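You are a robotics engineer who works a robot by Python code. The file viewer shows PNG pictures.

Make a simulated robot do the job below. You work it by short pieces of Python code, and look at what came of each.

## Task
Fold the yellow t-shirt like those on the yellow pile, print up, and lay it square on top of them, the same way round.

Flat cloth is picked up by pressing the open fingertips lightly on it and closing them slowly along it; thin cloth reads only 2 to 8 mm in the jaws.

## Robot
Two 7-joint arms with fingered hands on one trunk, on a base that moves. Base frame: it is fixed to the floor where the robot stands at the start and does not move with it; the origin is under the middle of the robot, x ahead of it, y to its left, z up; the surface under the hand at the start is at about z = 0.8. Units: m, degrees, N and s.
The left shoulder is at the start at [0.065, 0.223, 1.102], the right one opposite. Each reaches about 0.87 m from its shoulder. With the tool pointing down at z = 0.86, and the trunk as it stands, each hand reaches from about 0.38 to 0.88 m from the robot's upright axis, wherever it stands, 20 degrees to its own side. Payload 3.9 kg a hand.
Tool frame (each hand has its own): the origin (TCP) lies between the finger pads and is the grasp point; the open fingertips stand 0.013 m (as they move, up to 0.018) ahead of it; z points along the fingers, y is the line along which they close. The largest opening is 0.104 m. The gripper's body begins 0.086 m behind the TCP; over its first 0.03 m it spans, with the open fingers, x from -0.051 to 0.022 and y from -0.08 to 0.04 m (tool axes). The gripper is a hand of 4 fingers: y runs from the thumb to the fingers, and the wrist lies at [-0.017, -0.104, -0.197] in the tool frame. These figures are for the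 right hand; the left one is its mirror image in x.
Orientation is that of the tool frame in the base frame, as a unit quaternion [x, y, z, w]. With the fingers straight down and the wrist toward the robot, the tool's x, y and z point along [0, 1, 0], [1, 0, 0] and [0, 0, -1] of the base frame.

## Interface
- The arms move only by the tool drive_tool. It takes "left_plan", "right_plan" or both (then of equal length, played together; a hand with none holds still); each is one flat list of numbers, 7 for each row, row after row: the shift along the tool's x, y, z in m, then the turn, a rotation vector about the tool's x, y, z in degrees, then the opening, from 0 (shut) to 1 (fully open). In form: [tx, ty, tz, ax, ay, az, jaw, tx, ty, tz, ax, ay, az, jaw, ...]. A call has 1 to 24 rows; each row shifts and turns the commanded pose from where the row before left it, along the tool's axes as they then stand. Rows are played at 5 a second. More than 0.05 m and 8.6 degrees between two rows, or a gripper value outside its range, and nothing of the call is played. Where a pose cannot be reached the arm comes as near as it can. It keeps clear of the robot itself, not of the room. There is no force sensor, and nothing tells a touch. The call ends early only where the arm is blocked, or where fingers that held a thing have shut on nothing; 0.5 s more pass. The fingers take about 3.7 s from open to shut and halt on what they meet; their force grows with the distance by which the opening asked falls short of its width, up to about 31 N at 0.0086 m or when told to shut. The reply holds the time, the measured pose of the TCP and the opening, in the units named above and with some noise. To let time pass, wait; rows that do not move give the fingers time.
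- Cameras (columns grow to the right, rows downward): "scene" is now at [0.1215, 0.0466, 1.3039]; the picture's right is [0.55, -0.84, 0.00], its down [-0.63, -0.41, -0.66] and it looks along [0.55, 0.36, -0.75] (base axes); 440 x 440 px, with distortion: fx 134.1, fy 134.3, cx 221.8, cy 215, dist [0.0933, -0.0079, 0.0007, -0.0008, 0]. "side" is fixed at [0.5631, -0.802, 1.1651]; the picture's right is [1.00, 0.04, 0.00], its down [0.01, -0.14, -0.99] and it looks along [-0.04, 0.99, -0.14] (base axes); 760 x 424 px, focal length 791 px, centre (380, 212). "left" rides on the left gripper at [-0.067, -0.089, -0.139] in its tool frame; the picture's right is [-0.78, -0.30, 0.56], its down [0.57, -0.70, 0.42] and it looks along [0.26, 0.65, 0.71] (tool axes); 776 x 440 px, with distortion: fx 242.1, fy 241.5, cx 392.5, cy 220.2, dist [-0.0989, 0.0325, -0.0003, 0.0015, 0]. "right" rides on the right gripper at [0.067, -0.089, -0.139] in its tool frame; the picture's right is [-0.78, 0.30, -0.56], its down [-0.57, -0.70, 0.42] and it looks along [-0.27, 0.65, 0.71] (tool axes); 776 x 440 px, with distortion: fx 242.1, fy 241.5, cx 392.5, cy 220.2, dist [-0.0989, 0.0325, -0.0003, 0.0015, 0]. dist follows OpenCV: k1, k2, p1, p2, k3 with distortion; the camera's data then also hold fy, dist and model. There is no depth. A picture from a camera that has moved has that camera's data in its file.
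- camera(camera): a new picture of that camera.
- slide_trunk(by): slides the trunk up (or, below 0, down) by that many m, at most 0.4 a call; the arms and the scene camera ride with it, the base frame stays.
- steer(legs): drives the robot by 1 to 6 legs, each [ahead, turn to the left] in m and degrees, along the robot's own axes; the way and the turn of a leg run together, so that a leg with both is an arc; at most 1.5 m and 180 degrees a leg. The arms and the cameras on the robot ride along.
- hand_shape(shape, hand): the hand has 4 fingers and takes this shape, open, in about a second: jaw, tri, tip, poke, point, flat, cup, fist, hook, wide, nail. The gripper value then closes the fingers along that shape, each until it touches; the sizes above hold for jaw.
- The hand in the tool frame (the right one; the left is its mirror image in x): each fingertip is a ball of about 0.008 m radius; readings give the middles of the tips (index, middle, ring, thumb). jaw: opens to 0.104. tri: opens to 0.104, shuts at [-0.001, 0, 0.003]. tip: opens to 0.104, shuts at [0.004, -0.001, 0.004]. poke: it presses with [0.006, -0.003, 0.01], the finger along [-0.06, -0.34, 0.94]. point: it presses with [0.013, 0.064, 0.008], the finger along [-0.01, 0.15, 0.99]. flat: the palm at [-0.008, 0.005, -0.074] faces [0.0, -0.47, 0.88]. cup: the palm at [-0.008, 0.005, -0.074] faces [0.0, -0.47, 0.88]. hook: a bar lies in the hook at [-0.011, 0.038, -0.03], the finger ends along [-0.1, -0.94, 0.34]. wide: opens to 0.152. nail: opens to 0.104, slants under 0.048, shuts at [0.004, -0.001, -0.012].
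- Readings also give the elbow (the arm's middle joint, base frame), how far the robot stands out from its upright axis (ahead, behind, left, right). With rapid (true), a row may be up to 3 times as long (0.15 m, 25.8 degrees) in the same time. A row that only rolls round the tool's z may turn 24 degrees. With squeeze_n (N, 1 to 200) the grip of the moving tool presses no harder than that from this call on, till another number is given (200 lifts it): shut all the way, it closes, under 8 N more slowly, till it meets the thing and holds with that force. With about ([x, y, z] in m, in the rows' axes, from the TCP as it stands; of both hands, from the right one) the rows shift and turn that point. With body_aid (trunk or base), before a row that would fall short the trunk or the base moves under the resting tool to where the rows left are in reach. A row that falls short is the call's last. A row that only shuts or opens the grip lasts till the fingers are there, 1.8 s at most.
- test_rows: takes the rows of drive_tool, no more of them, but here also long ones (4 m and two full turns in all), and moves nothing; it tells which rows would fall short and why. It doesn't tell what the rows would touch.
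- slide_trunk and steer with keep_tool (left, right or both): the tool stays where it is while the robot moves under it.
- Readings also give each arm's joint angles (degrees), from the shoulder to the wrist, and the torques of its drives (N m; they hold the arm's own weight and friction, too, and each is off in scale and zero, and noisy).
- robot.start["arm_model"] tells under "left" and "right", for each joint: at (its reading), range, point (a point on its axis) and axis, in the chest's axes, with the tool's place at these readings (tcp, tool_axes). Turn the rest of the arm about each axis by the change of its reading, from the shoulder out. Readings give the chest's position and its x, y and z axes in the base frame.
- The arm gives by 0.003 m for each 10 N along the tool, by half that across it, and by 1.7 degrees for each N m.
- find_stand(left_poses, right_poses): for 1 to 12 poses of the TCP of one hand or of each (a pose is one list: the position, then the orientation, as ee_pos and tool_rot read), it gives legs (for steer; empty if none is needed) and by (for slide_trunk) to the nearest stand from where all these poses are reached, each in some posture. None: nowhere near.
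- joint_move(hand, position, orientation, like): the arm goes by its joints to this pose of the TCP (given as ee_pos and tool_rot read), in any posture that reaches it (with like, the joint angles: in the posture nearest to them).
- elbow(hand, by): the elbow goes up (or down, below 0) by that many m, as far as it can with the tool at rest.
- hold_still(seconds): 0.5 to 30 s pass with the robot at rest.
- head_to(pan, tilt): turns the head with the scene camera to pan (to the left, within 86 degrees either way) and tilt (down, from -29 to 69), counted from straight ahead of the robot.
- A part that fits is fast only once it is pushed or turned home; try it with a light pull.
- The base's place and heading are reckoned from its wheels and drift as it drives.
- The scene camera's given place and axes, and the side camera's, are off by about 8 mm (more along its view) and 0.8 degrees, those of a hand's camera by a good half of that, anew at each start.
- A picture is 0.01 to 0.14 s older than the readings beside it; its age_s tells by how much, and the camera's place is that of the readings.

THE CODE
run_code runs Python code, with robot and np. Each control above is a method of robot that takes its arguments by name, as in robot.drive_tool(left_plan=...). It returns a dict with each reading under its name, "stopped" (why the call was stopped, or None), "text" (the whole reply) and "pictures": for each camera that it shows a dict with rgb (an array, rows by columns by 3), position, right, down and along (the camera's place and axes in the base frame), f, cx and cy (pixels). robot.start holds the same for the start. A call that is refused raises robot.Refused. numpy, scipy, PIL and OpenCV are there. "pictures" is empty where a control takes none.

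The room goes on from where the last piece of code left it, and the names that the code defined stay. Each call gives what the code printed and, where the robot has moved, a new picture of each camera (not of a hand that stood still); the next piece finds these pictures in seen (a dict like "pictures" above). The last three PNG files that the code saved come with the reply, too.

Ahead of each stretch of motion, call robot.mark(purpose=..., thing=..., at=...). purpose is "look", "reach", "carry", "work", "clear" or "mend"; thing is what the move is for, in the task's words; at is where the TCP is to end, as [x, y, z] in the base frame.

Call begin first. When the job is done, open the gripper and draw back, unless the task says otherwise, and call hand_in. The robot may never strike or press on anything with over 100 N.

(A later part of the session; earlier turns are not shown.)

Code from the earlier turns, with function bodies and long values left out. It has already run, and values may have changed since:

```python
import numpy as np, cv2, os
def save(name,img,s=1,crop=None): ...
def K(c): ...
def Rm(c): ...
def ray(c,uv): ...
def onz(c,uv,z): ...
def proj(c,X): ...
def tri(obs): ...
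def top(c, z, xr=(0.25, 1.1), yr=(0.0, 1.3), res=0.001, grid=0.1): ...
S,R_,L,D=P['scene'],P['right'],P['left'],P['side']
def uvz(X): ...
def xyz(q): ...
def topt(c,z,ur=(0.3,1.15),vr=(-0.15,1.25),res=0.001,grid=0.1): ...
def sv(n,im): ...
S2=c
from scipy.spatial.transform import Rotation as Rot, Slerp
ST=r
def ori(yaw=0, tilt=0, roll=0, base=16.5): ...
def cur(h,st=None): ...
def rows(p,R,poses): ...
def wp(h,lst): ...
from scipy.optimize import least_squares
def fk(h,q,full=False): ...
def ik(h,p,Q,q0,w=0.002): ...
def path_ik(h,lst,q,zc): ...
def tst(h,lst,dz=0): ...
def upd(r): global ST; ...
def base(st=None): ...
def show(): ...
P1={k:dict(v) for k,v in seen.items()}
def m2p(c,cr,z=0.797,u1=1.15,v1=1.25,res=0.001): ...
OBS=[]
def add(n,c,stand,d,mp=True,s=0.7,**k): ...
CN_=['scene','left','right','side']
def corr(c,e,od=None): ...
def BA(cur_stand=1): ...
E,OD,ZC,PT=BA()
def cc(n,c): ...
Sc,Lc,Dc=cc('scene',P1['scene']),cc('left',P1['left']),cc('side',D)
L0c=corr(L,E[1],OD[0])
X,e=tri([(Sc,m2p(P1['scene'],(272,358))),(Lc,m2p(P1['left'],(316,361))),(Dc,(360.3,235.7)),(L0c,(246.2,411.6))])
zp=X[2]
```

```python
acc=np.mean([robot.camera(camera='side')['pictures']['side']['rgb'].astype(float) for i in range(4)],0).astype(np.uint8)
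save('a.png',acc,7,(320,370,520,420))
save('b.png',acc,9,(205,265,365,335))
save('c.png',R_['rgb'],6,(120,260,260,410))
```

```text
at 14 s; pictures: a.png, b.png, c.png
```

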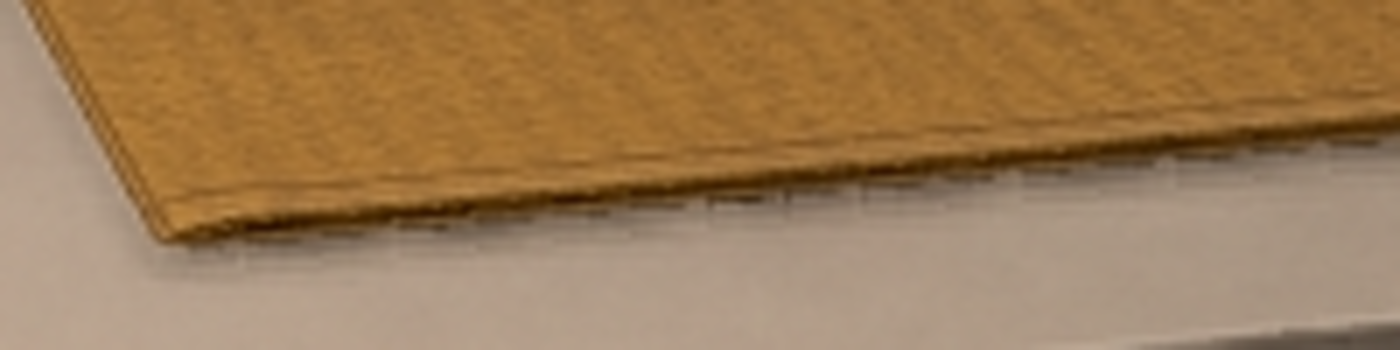

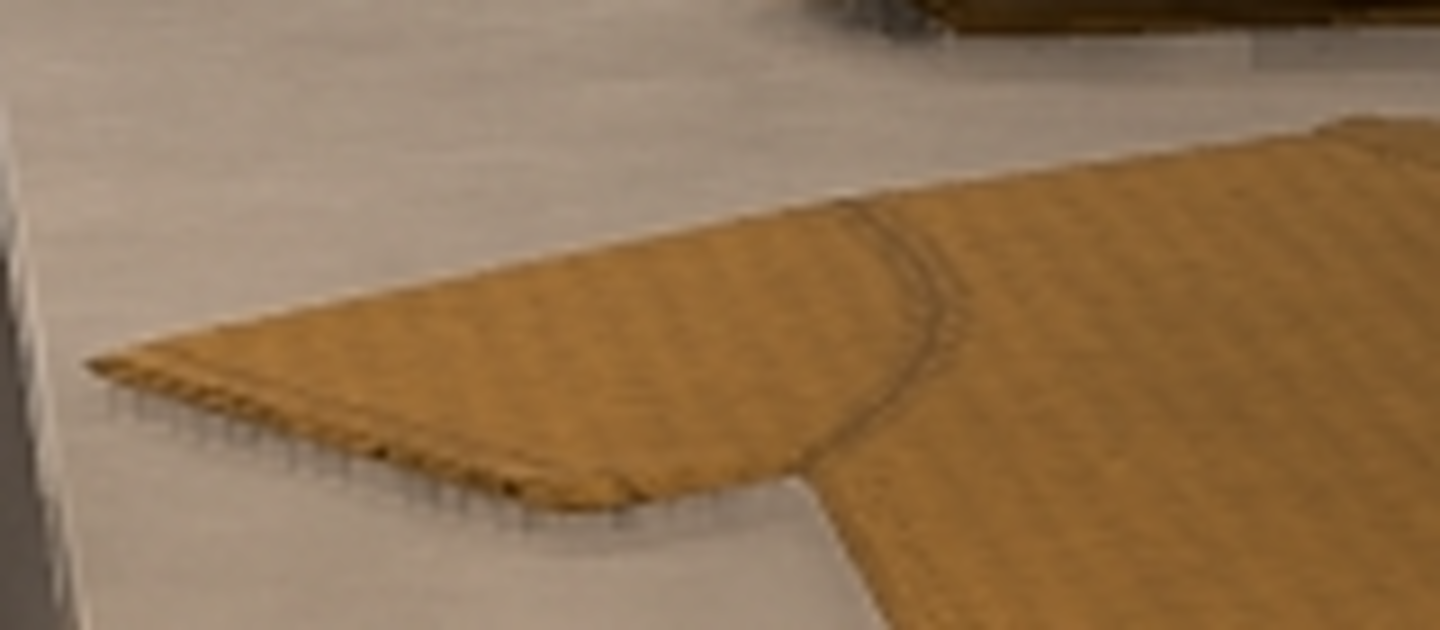

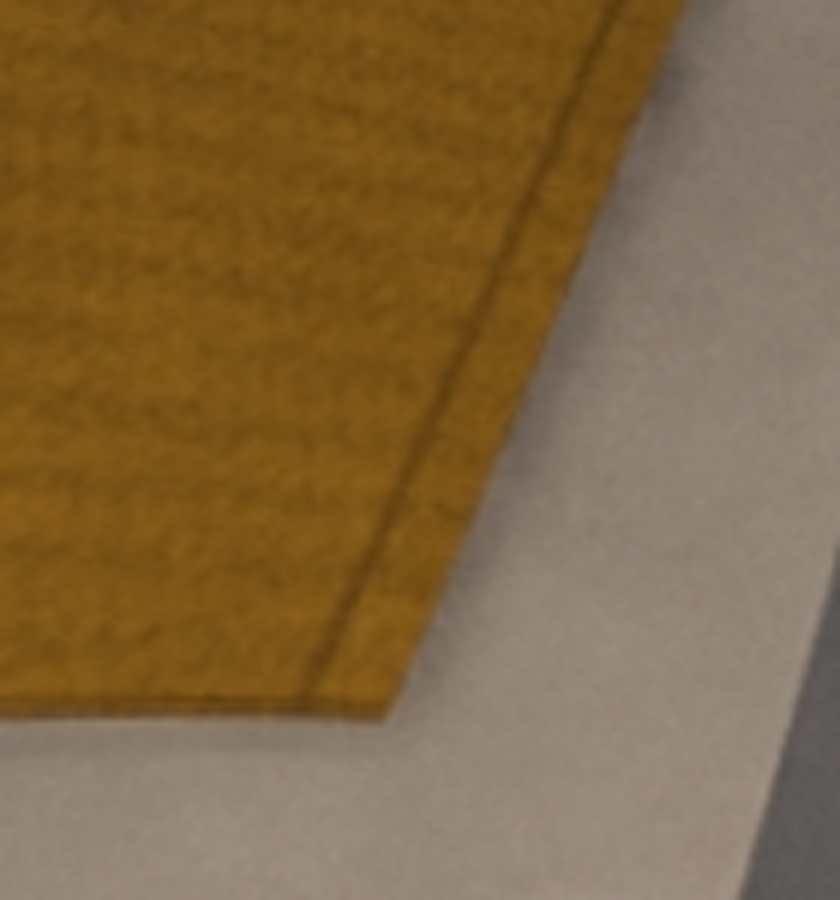

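```python
def lst_(x): return [float(a) for a in x]
def smooth_path(p0,Q0,j0,wps,n=None,step=0.04,astep=7.5,ease=True):
    # wps: list of (xyz,Rot,jaw); polyline resampled
    ps=[np.array(p0)]+[np.array(w[0]) for w in wps]; Qs=[Q0]+[w[1] for w in wps]; js=[j0]+[w[2] for w in wps]
    d=[max(np.linalg.norm(ps[i+1]-ps[i])/step,np.degrees((Qs[i].inv()*Qs[i+1]).magnitude())/astep,1e-3) for i in range(len(wps))]
    s=np.concatenate([[0],np.cumsum(d)])
    if n is None: return int(np.ceil(s[-1]))+(2 if ease else 0)
    w=np.ones(n)
    if ease and n>=4: w[0]=w[-1]=0.35; w[1]=w[-2]=0.75
    t=np.minimum(np.cumsum(w)/w.sum()*s[-1],s[-1])
    sl=Slerp(s,Rot.concatenate(Qs))
    return [(np.array([np.interp(a,s,[p[k] for p in ps]) for k in range(3)]),sl(a),float(np.interp(a,s,js))) for a in t]
JAW={'left':1.0,'right':1.0}
def W(q,yaw=0,tilt=0,roll=0,j=None): return (xyz(q),ori(yaw,tilt,roll),j)
def plan(n=None,step=0.04,astep=7.5,ease=True,start=None,**hw):
    hw={h:[(p,Q,JAW[h] if j is None else j) for p,Q,j in w] for h,w in hw.items()}
    st={h:(start[h] if start else cur(h)) for h in hw}
    if n is None: n=max(smooth_path(*st[h],JAW[h],w,None,step,astep,ease) for h,w in hw.items())
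    return {h:rows(*st[h],smooth_path(*st[h],JAW[h],w,n,step,astep,ease)) for h,w in hw.items()},n
def test(**k):
    pl,n=plan(**k)
    t=robot.test_rows(**{h+'_plan':v for h,v in pl.items()}); print(n,'rows:',[l for l in t['text'].split('\n') if 'fingertips' not in l]); return t
def go(extra={},**k):
    pl,n=plan(**k)
    for i in range(0,n,24):
        r=upd(robot.drive_tool(**{h+'_plan':v[7*i:7*(i+24)] for h,v in pl.items()},**extra))
        if r.get('stopped'): break
    for h,v in pl.items(): JAW[h]=v[-1]
    for l in r['text'].split('\n'):
        if 'short' in l or 'block' in l: print(l)
    return r
robot.mark(purpose="reach",thing="yellow t-shirt, hem at the far fold line",at=lst_(xyz([0.883,0.003,0.815])))
q,e,a=ik('right',np.array([0.72,-0.315,0.98-1.19]),ori(0,0,base=0),[50,45,-45,65,55,-55,20]);print(q,e,a)
upd(robot.joint_move(hand='right',position=lst_(xyz([0.84,0.003,0.98])),orientation=lst_(ori().as_quat()),like=lst_(q)))
show()
test(left=[W((0.8,0.65,1.02),j=0.8),W((0.883,0.62,0.87),j=0.65)],right=[W((0.883,0.003,0.87),j=0.65)])
```

```text
[ 55.0754  61.8715 -49.7259  85.1153  58.577  -60.9323  36.0537] 3.4787822383299204e-06 0.0003861315599249822
left uvz [0.5271 0.7888 1.1886] yaw,tilt,roll [-0.4 -0.2  0. ] w 0.1037 q [-13.8, 73.8, 56.6, 124.0, 86.9, -99.2, 18.0]
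right uvz [0.8397 0.0039 0.9798] yaw,tilt,roll [-0.1 -0.1  0.1] w 0.1037 q [53.6, 60.6, -47.3, 85.7, 57.2, -62.4, 35.8]
base (array([0.1203, 0.3187]), -0.3999999999999986) chest [0.0287, 0.3402, 1.1904] t 18.3
16 rows: ['every row is in reach']
at 18 s; pictures: scene, right, side
```

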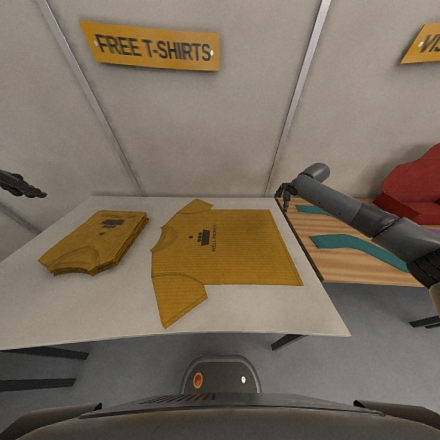

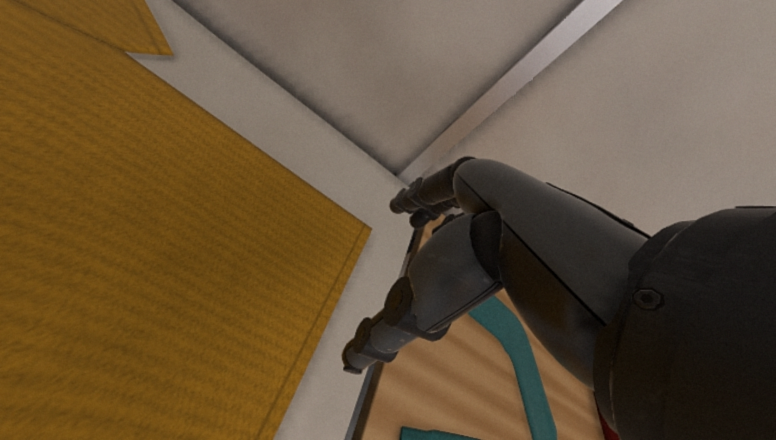

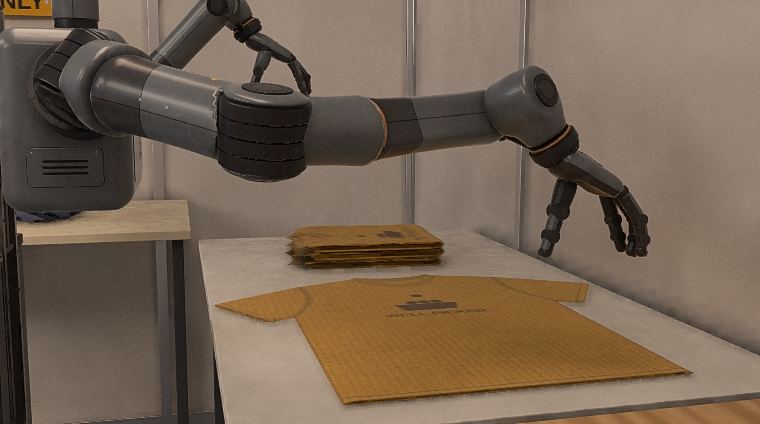

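```python
P2={k:dict(v) for k,v in seen.items()}
robot.mark(purpose="reach",thing="yellow t-shirt, shoulder and hem at the far fold line",at=lst_(xyz([0.883,0.62,0.815])))
r=go(left=[W((0.8,0.65,1.02),j=0.8),W((0.883,0.62,0.86),j=0.65)],right=[W((0.883,0.003,0.86),j=0.65)])
show(); print(r['text'])
```

```text
left uvz [0.8834 0.62   0.8601] yaw,tilt,roll [ 0.  -0.1  0.1] w 0.0685 q [50.3, 44.0, -47.4, 63.5, 48.1, -51.3, 29.4]
right uvz [0.8837 0.0015 0.8609] yaw,tilt,roll [ 0.  -0.1 -0.1] w 0.0683 q [53.6, 45.3, -53.1, 61.4, 53.1, -48.5, 28.9]
base (array([0.1203, 0.3187]), -0.3999999999999986) chest [0.0288, 0.3399, 1.1914] t 22.7
t: 22.7
left_ee_pos: [0.6709, 0.8454, 0.8601]
left_tool_rot: [0.598, 0.801, 0.0, -0.001]
left_gripper_width: 0.0685
left_shape: jaw
left_fingertips: [[-0.0111, 0.0421, 0.0039], [0.0104, 0.0414, 0.0039], [0.0331, 0.042, -0.0005], [-0.0001, -0.0418, 0.003]]
left_joint angles: [50.3, 44.0, -47.4, 63.5, 48.1, -51.3, 29.4]
left_joint torques: [17.72, 7.64, 8.09, 3.02, -1.16, 0.62, -0.01]
left_elbow: [0.2191, 0.782, 1.0829]
right_ee_pos: [0.8469, 0.2524, 0.8609]
right_tool_rot: [0.598, 0.801, -0.001, 0.0]
right_gripper_width: 0.0683
right_shape: jaw
right_fingertips: [[0.0112, 0.041, 0.0045], [-0.0108, 0.0408, 0.0038], [-0.0338, 0.0425, -0.0005], [0.0002, -0.0424, 0.0028]]
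right_joint angles: [53.6, 45.3, -53.1, 61.4, 53.1, -48.5, 28.9]
right_joint torques: [19.23, 8.9, 8.04, 5.55, -0.87, 1.03, -0.13]
right_elbow: [0.4311, 0.0669, 1.097]
left joints allow a turn about the tool's z of: [40.0, -70.0]
right joints allow a turn about the tool's z of: [70.0, -30.0]
trunk travel left (down, up): [-0.644, 0.296]
robot x, y, heading: [0.0248, 0.3397, 16.1]
stands out: [0.83, 0.24, 0.45, 0.45]
chest position: [0.0288, 0.3399, 1.1914]
chest axes: [[0.9612, 0.2759, -0.0002], [-0.2759, 0.9612, 0.0], [0.0001, 0.0, 1.0]]
head pan, tilt: [0.0, 42.1]
at 23 s; pictures: scene, right, left, side
```

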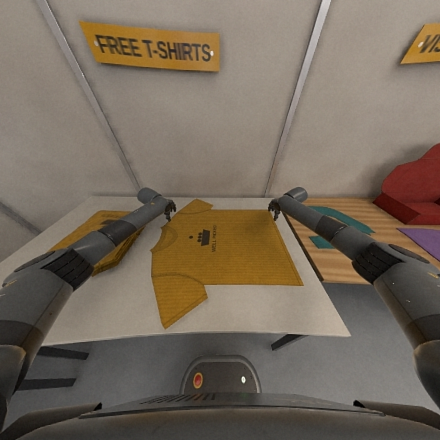

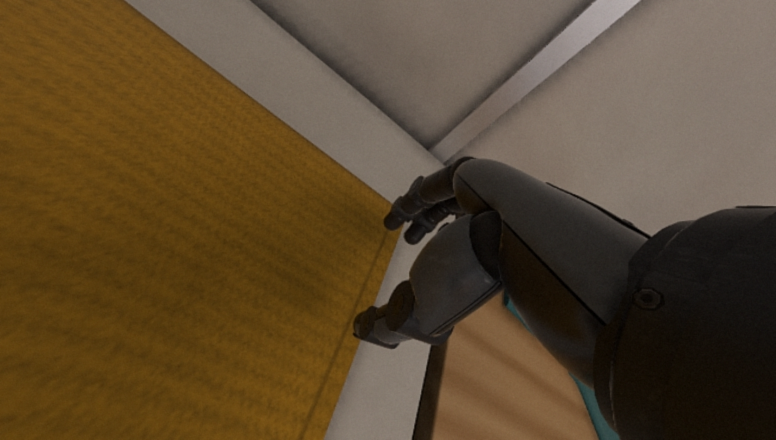

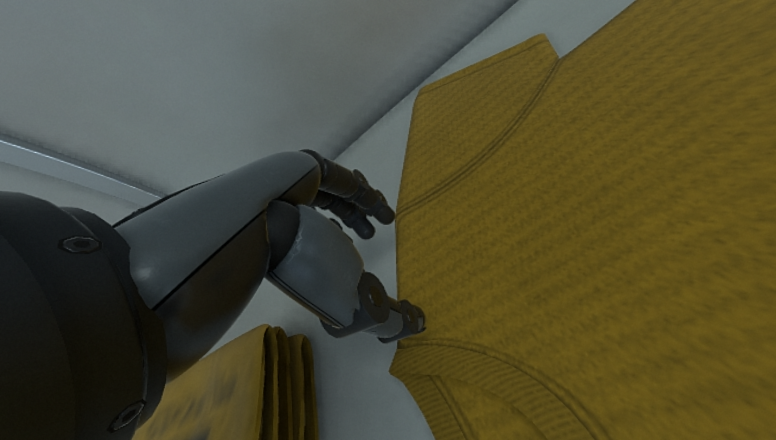

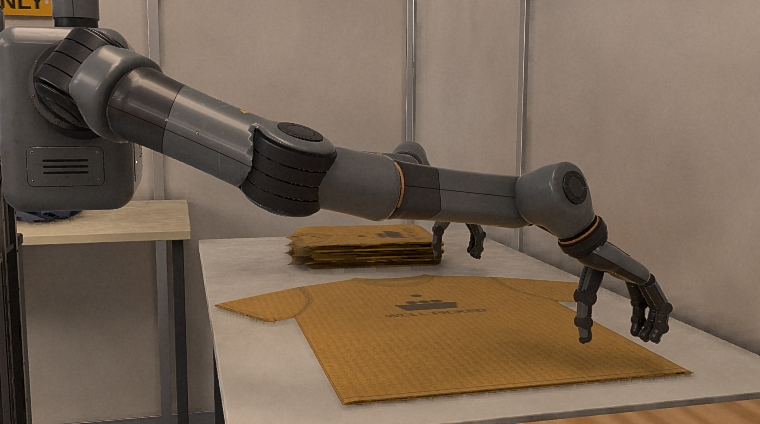

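```python
P3={k:dict(v) for k,v in seen.items()}
add('left',P3['left'],1,dict(KF=(389,372),TF=(420.5,88),CF=(544,33.5),AF=(559,58.5)),mp=False)
add('right',P2['right'],1,dict(HF=(372,229),AF=(126,52),CF=(174,55)),mp=False)
E,OD,ZC,PT=BA()
def marktips(im,h,u1,v1,res,st=None):
    p,Q=cur(h,st)
    for t in (st or ST)[h+'_fingertips']:
        q=uvz(p+Q.apply(t)); cv2.circle(im,(int((v1-q[1])/res),int((u1-q[0])/res)),int(0.008/res),(255,0,0),1)
    return im
a=marktips(topt(cc('left',P3['left']),ZC,(0.75,1.05),(0.45,0.75),0.0005,0.05),'left',1.05,0.75,0.0005)
b=marktips(topt(cc('right',P3['right']),ZC,(0.75,1.05),(-0.1,0.2),0.0005,0.05),'right',1.05,0.2,0.0005)
sv('a.png',np.hstack([a,b]))
for h in ('left','right'):
    p,Q=cur(h); T=p+Q.apply(ST[h+'_fingertips']); print(h,proj(cc('side',P3['side']),T),proj(cc(h,P3[h]),T))
save('b.png',P3['side']['rgb'],5,(420,200,700,380))
```

```text
rms 0.7652879536473706 z 0.8043204034166855 +- 0.0027210565958872505
[[-8.18 -1.82 -4.78 -0.19 -0.45  0.41]
 [ 1.42  3.86  3.81  0.67  0.09 -0.53]
 [ 3.12 -2.    1.02  0.06 -0.34 -0.17]
 [ 3.74 -1.89 -9.1  -0.34  0.35  0.38]]
[[ 0.0082  0.0005 -0.0108]
 [-0.     -0.      0.    ]]
AF [1.0039 0.3936 0.8043]
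AN [0.5005 0.3923 0.8043]
B1 [0.8119 0.4289 0.8043]
B2 [0.6918 0.4282 0.8043]
B3 [0.7998 0.3864 0.8043]
B4 [0.7033 0.3861 0.8043]
CF [1.0506 0.3743 0.8043]
CN [0.4547 0.3736 0.8043]
DOT [0.7524 0.4909 0.8043]
HF [ 0.9969 -0.0232  0.8043]
HN [ 0.5005 -0.0237  0.8043]
KF [0.8295 0.6835 0.8043]
KN [0.6726 0.6827 0.8043]
TF [1.1342 0.507  0.8043]
TN [0.3688 0.5068 0.8043]
left [[477.9138 254.8798]
 [473.9258 253.0631]
 [470.4407 249.1812]
 [438.8045 255.0898]] [[387.7862 213.8448]
 [368.5278 229.3268]
 [345.605  241.7866]
 [413.1006 317.2124]]
right [[633.9926 331.9273]
 [642.8069 335.819 ]
 [653.7839 337.3931]
 [584.2465 336.8208]] [[388.9999 222.8859]
 [409.4449 237.216 ]
 [432.7612 248.2752]
 [364.6852 325.5363]]
at 23 s; pictures: a.png, b.png
```

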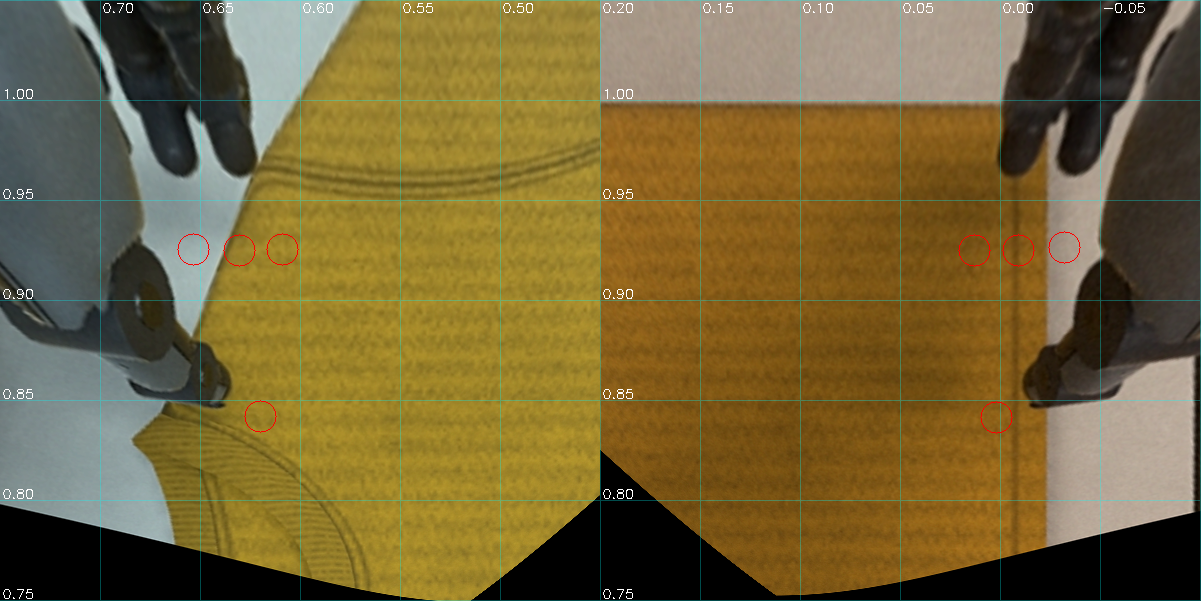

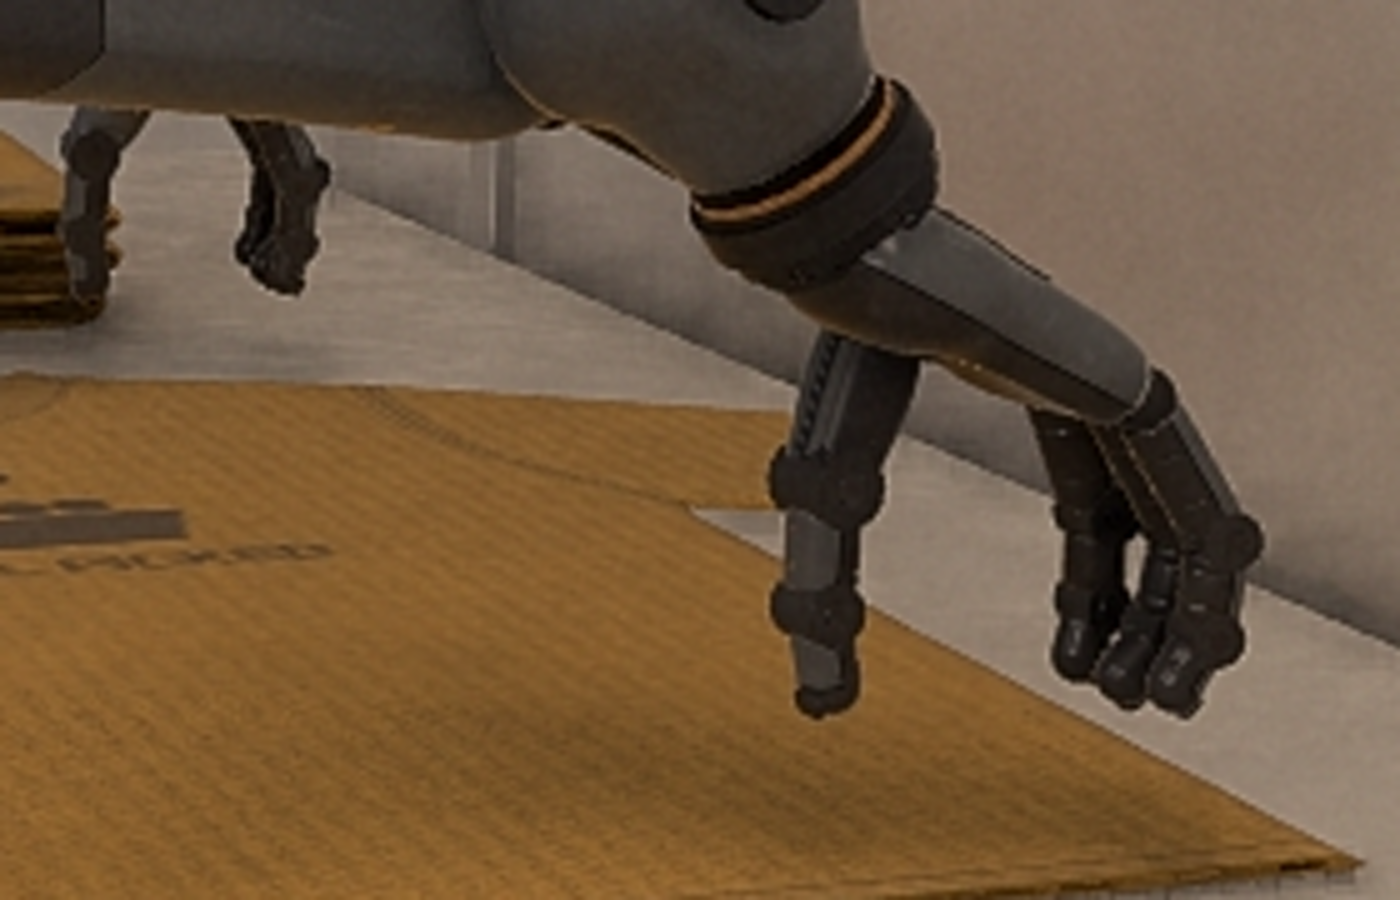

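```python
CMD={h:cur(h) for h in ('left','right')}
def mv(**k):
    hw={h:k[h] for h in ('left','right') if h in k}
    r=go(start=CMD,**k)
    for h,w in hw.items(): CMD[h]=(np.array(w[-1][0]),w[-1][1])
    return r
def feel(hs=('left','right')):
    for h in hs:
        p,Q=cur(h); d=uvz(p-CMD[h][0])*1000; T=np.array(ST[h+'_fingertips'])
        print(h[0],'z %.4f'%p[2],'dev',d.round(1),'rot',np.degrees((CMD[h][1].inv()*Q).as_rotvec()).round(1),'w',ST[h+'_gripper_width'],'tipz',(T[:,2]*1000).round(1),'tipy',(T[:,1]*1000).round(1),'tq',ST[h+'_joint torques'])
robot.mark(purpose="reach",thing="yellow t-shirt, shoulder and hem at the far fold line",at=lst_(xyz([0.888,0.62,0.813])))
mv(left=[W((0.888,0.619,0.824))],right=[W((0.888,0.0,0.824))],n=5); feel()
for z in (0.820,0.817,0.8145):
    mv(left=[W((0.888,0.619,z))],right=[W((0.888,0.0,z))],n=1); feel()
```

```text
l z 0.8242 dev [-0.4  0.3  0.2] rot [0.1 0.1 0.1] w 0.0685 tipz [ 3.9  3.9 -0.5  3. ] tipy [ 42.1  41.4  42.  -41.8] tq [18.19, 6.58, 7.13, 2.53, -1.12, 0.7, -0.07]
r z 0.8241 dev [ 1.  -0.2  0.1] rot [ 0.2  0.  -0. ] w 0.0683 tipz [ 4.5  3.8 -0.5  2.8] tipy [ 41.   40.8  42.5 -42.4] tq [19.51, 8.77, 7.51, 5.56, -0.96, 1.05, -0.07]
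l z 0.8204 dev [0.2 0.1 0.4] rot [ 0.1  0.1 -0. ] w 0.0685 tipz [ 3.9  3.9 -0.5  3. ] tipy [ 42.1  41.4  42.  -41.8] tq [17.47, 6.5, 7.02, 2.89, -1.2, 0.66, -0.01]
r z 0.8194 dev [ 0.1 -0.2 -0.6] rot [ 0.2  0.  -0. ] w 0.0683 tipz [ 4.5  3.8 -0.5  2.8] tipy [ 41.   40.8  42.5 -42.4] tq [19.66, 8.09, 7.48, 5.64, -0.89, 1.11, -0.12]
l z 0.8174 dev [-0.5 -0.1  0.4] rot [0.1 0.1 0.1] w 0.0683 tipz [ 3.9  3.9 -0.5  3. ] tipy [ 42.1  41.4  42.  -41.8] tq [17.15, 6.79, 7.27, 2.64, -1.12, 0.54, 0.03]
r z 0.8174 dev [ 0.3 -0.1  0.4] rot [ 0.1 -0.1 -0. ] w 0.0683 tipz [ 4.5  3.8 -0.5  2.8] tipy [ 41.   40.8  42.5 -42.4] tq [19.39, 8.26, 7.28, 5.61, -0.83, 0.98, -0.12]
l z 0.8168 dev [ 0.  -0.2  2.3] rot [0.1 0.1 0.1] w 0.0683 tipz [ 4.2  3.9 -0.5  3. ] tipy [ 40.7  41.4  42.  -41.8] tq [15.81, 6.06, 5.64, 2.47, -0.78, 0.32, -0.06]
r z 0.8152 dev [ 0.2 -0.4  0.7] rot [ 0.1 -0.1 -0. ] w 0.0683 tipz [ 4.5  3.8 -0.5  2.8] tipy [ 41.   40.8  42.5 -42.4] tq [19.82, 7.94, 7.23, 5.69, -0.83, 1.05, -0.13]
at 26 s; pictures: scene, right, left, side
```

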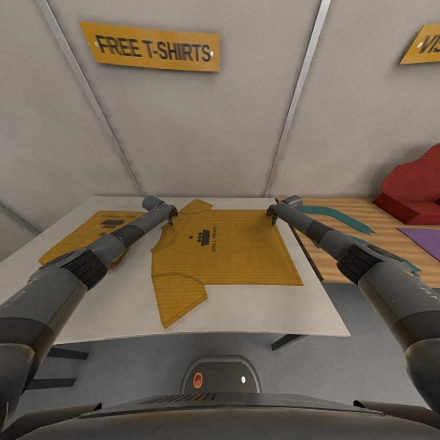

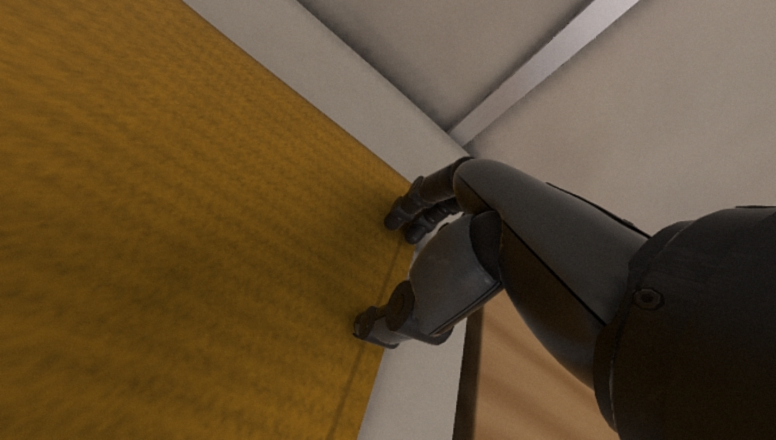

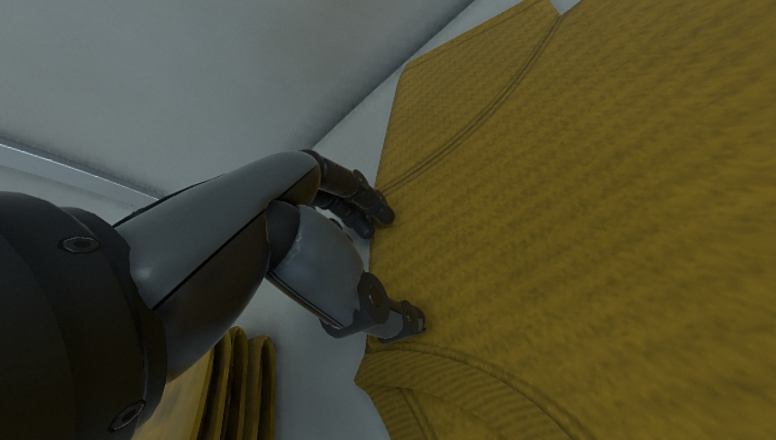

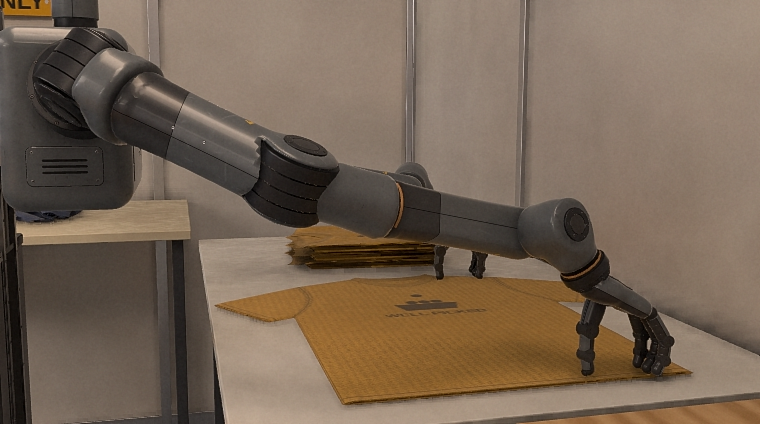

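```python
for z in (0.812,0.810,0.808):
    mv(right=[W((0.888,0.0,z))],n=1); feel()
    if cur('right')[0][2]-z>0.0016: break
c=robot.camera(camera='side')['pictures']['side']; save('a.png',c['rgb'],8,(550,330,710,400))
```

```text
l z 0.8170 dev [-0.1 -0.4  2.5] rot [ 0.1  0.1 -0. ] w 0.0683 tipz [ 4.2  3.9 -0.5  3.3] tipy [ 40.7  41.4  42.  -43.2] tq [14.72, 6.36, 6.08, 2.51, -0.99, 0.38, -0.09]
r z 0.8137 dev [-0.1 -0.4  1.7] rot [ 0.  0. -0.] w 0.0683 tipz [ 4.5  3.8 -0.5  2.8] tipy [ 41.   40.8  42.5 -42.4] tq [17.59, 7.9, 6.46, 5.29, -0.72, 0.72, -0.15]
at 27 s; pictures: scene, side, a.png
```

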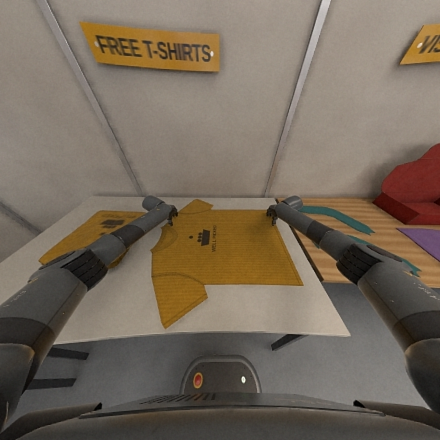

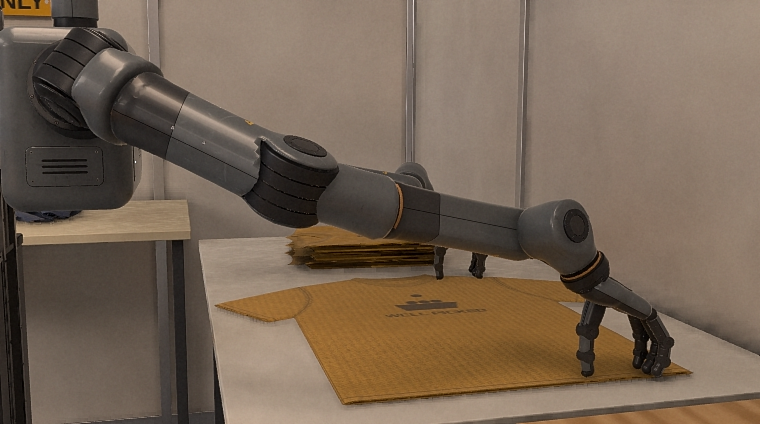

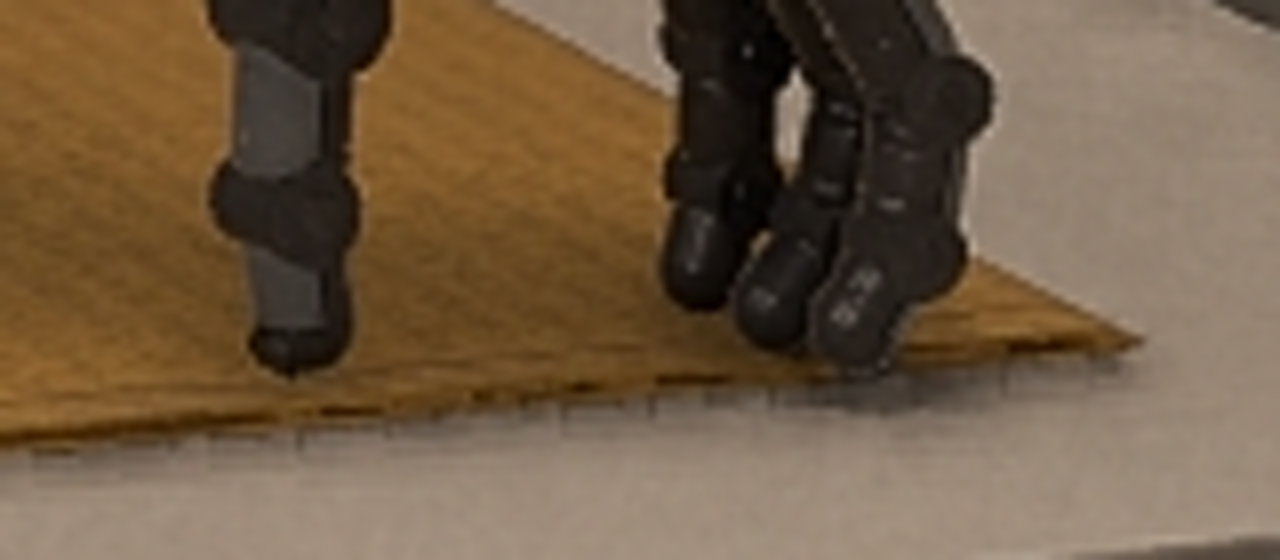

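```python
robot.mark(purpose="reach",thing="yellow t-shirt, pinch at the fold line",at=lst_(xyz([0.888,0.619,0.815])))
mv(left=[W((0.888,0.619,0.8138),j=0.3)],right=[W((0.888,0.0,0.8105),j=0.3)],n=10,ease=False); feel()
c=robot.camera(camera='side')['pictures']['side']; save('a.png',c['rgb'],8,(550,330,710,400))
```

```text
l z 0.8158 dev [-0.7 -0.3  2. ] rot [-0.3 -0.   0.1] w 0.026 tipz [2.7 3.2 0.  0. ] tipy [ 17.8  20.8  17.7 -11.6] tq [15.51, 6.6, 6.12, 2.09, -1.02, 0.2, -0.11]
r z 0.8122 dev [ 0.1 -0.2  1.7] rot [-0.3  0.  -0. ] w 0.023 tipz [ 2.7  2.8 -0.1  0. ] tipy [ 16.5  18.4  16.4 -10.9] tq [17.34, 7.76, 6.7, 4.61, -0.67, 0.72, -0.2]
at 32 s; pictures: scene, right, left, side, a.png
```

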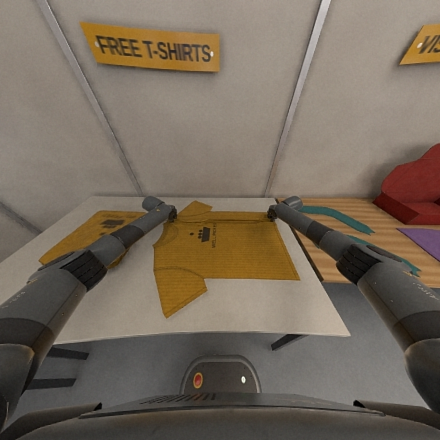

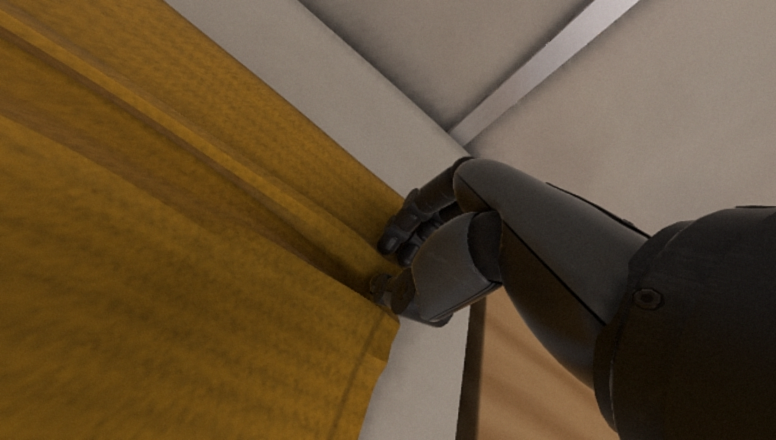

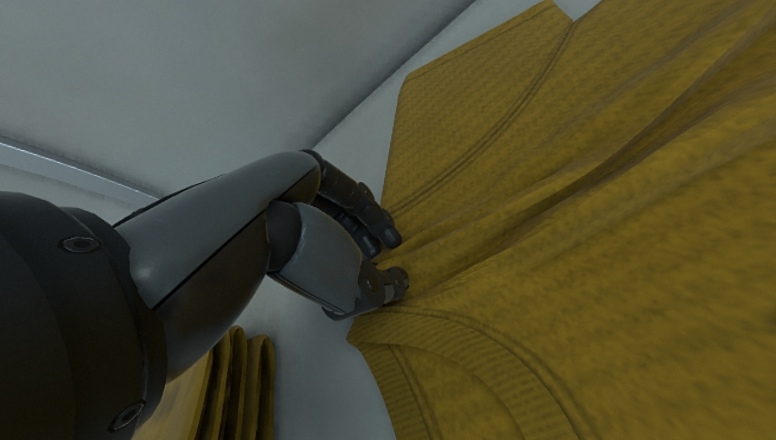

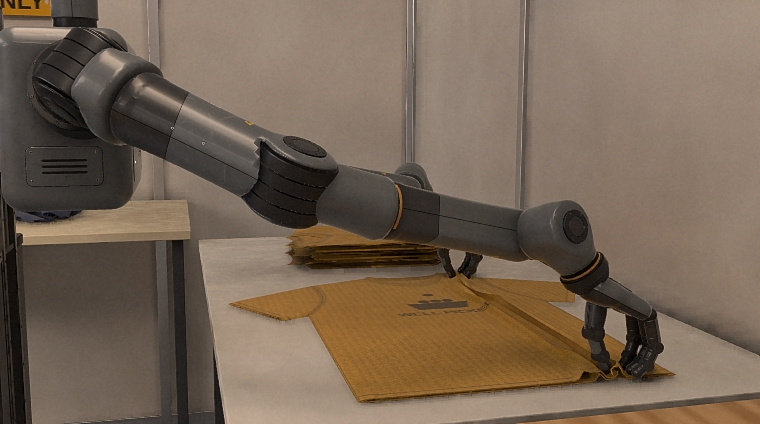

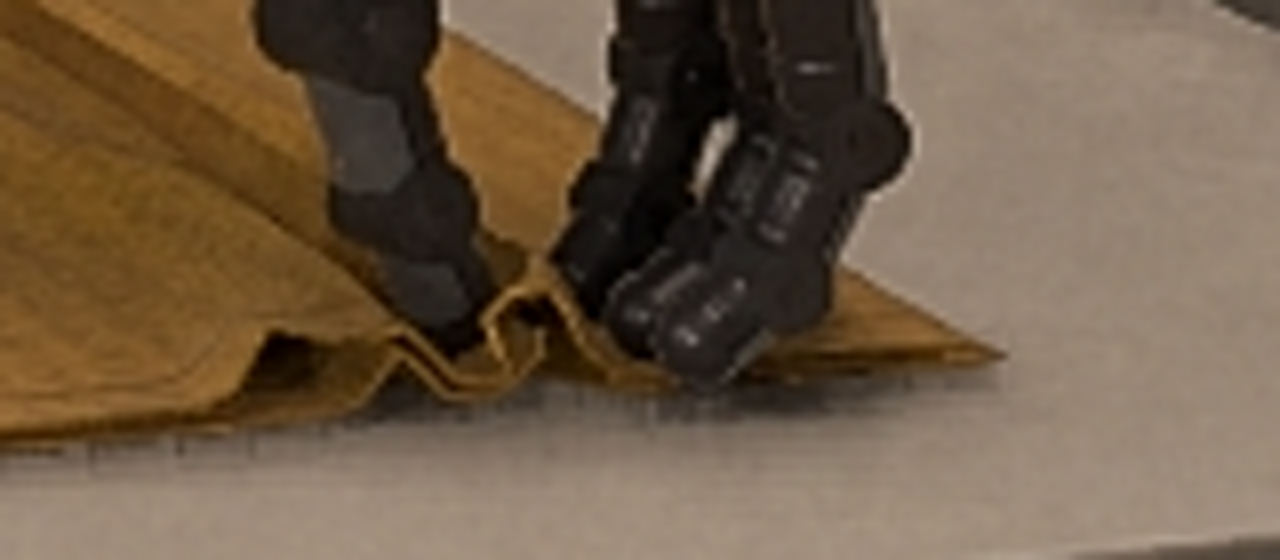

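```python
mv(left=[W((0.888,0.619,0.8133),j=0.0)],right=[W((0.888,0.0,0.810),j=0.0)],n=7,ease=False); feel()
c=robot.camera(camera='side')['pictures']['side']; save('a.png',c['rgb'],8,(550,330,710,400))
robot.mark(purpose="work",thing="yellow t-shirt, lift by the fold line to turn it over",at=lst_(xyz([0.97,0.62,1.34])))
mv(left=[W((0.888,0.620,0.90),tilt=5)],right=[W((0.888,-0.001,0.897),tilt=5)],n=7); feel()
c=robot.camera(camera='side')['pictures']['side']; save('b.png',c['rgb'],6,(500,250,710,400))
```

```text
l z 0.8166 dev [-0.5 -0.4  3.3] rot [-0.3 -0.   0.1] w 0.0064 tipz [ 3.2  4.3 -0.6  0.3] tipy [10.3 11.3  5.1 -2.3] tq [14.76, 6.67, 5.21, 1.79, -0.83, -0.09, -0.13]
r z 0.8132 dev [-0.1 -0.1  3.2] rot [-0.3 -0.  -0. ] w 0.0055 tipz [ 4.4  2.7 -0.3 -0.1] tipy [10.7 11.6  6.7 -4.2] tq [16.89, 7.7, 6.27, 4.9, -0.6, 0.58, -0.16]
l z 0.8994 dev [-0.2  0.3 -0.6] rot [ 0.2  0.1 -0.1] w 0.0041 tipz [ 4.2  4.6 -0.5  0.3] tipy [11.5  9.8  3.6 -2.3] tq [17.75, 7.68, 8.66, 2.29, -1.31, 0.63, -0.1]
r z 0.8968 dev [ 0.9  0.1 -0.2] rot [-0.1 -0.2 -0.2] w 0.0009 tipz [3.5 4.1 0.3 1.2] tipy [10.3  9.6  3.3 -3.3] tq [19.35, 8.74, 8.85, 5.04, -1.02, 1.02, -0.2]
at 38 s; pictures: scene, right, left, side, a.png, b.png
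```

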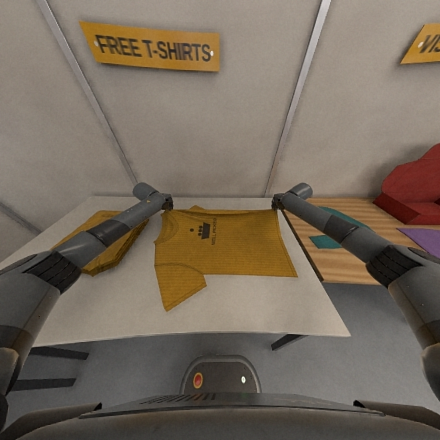

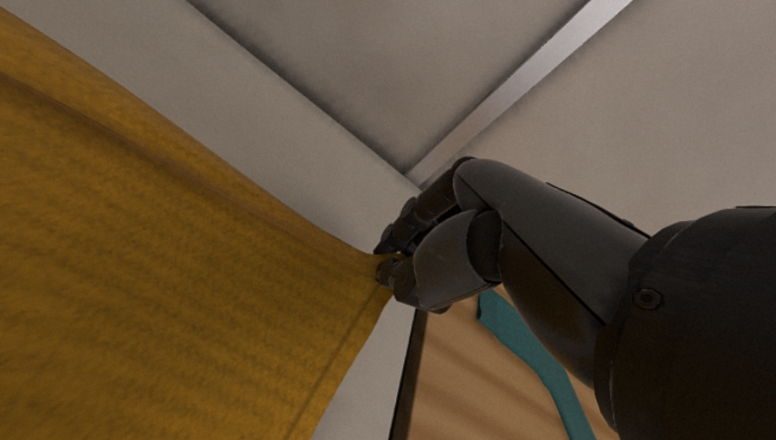

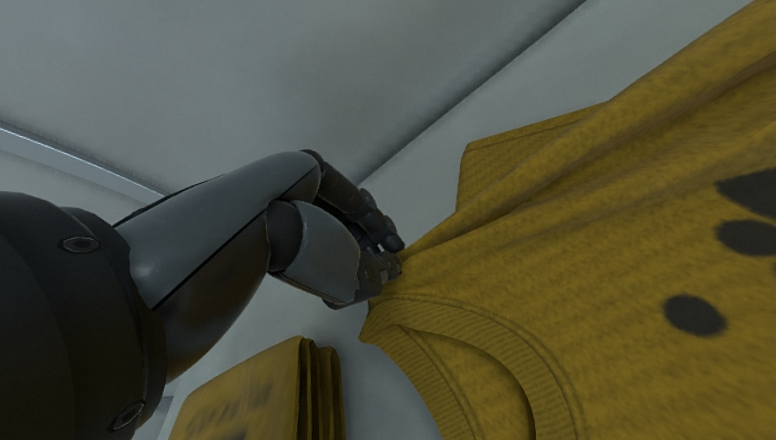

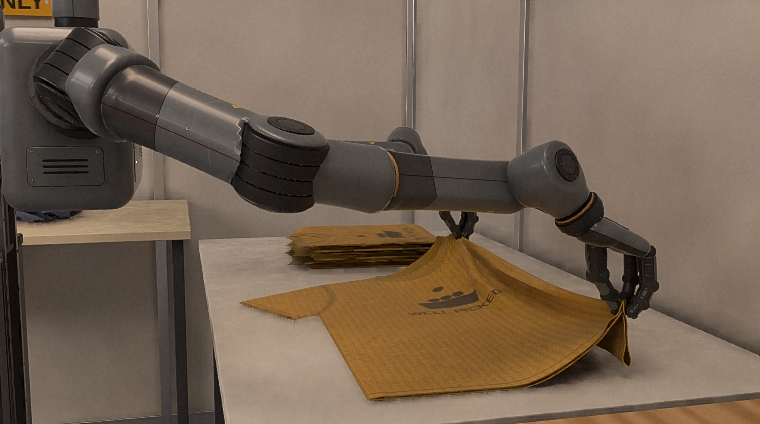

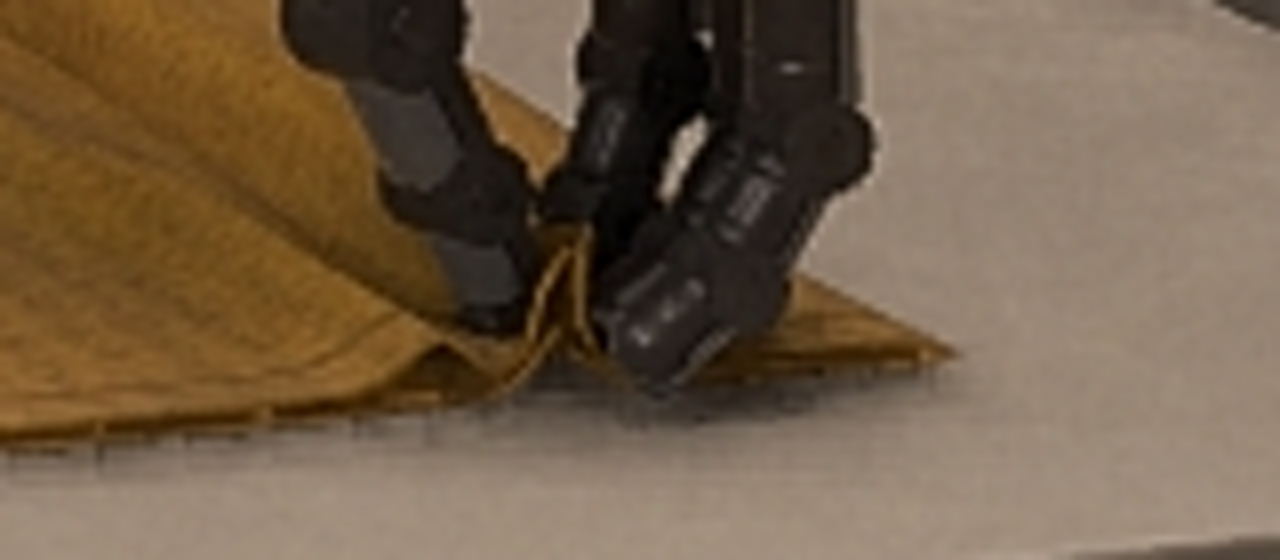

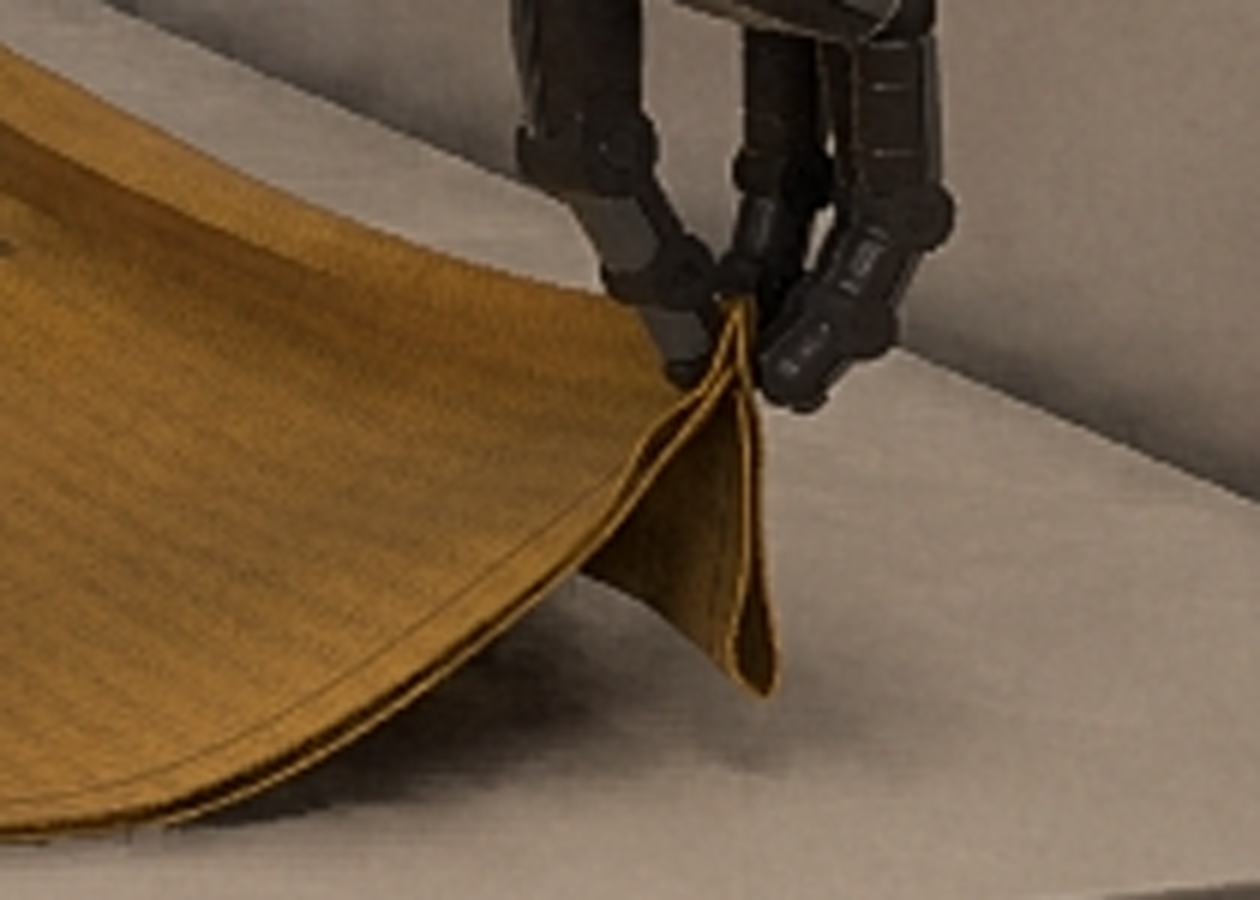

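```python
def both(pts,vl,vr,dzr=-0.003):
    return dict(left=[W((u,vl+s,z),tilt=t) for u,z,t,s in pts],right=[W((u,vr-s,z+dzr),tilt=t) for u,z,t,s in pts])
up=[(0.895,1.02,14,0.002),(0.93,1.19,30,0.004),(0.985,1.345,46,0.004)]
t=test(**both(up,0.620,-0.001),step=0.025)
if 'every row' in t['text']:
    mv(**both(up,0.620,-0.001),step=0.025); feel(); show()
```

```text
21 rows: ['every row is in reach']
l z 1.3438 dev [-1.1  1.3 -1.2] rot [-0.  -0.3  0. ] w 0.0 tipz [ 4.   3.4 -0.4 -0.8] tipy [7.9 6.7 2.4 1.1] tq [19.59, 7.56, 7.59, 1.9, -1.39, 0.88, -0.12]
r z 1.3421 dev [-0.3  1.2  0.1] rot [ 0.1  0.4 -0.1] w 0.0009 tipz [3.5 4.1 0.3 1.2] tipy [10.3  9.6  3.3 -3.3] tq [20.13, 8.96, 8.31, 5.36, -1.14, 1.41, -0.14]
left uvz [0.9839 0.6253 1.3438] yaw,tilt,roll [-0.  46.  -0.3] w 0.0 q [78.4, 49.0, -35.5, 59.5, 37.8, -40.8, 29.0]
right uvz [ 0.9847 -0.0038  1.3421] yaw,tilt,roll [ 0.2 45.9  0.3] w 0.0009 q [81.0, 50.8, -41.7, 57.3, 42.9, -37.5, 29.3]
base (array([0.1203, 0.3187]), -0.3999999999999986) chest [0.0291, 0.3404, 1.1927] t 42.7
at 43 s; pictures: scene, right, left, side
```

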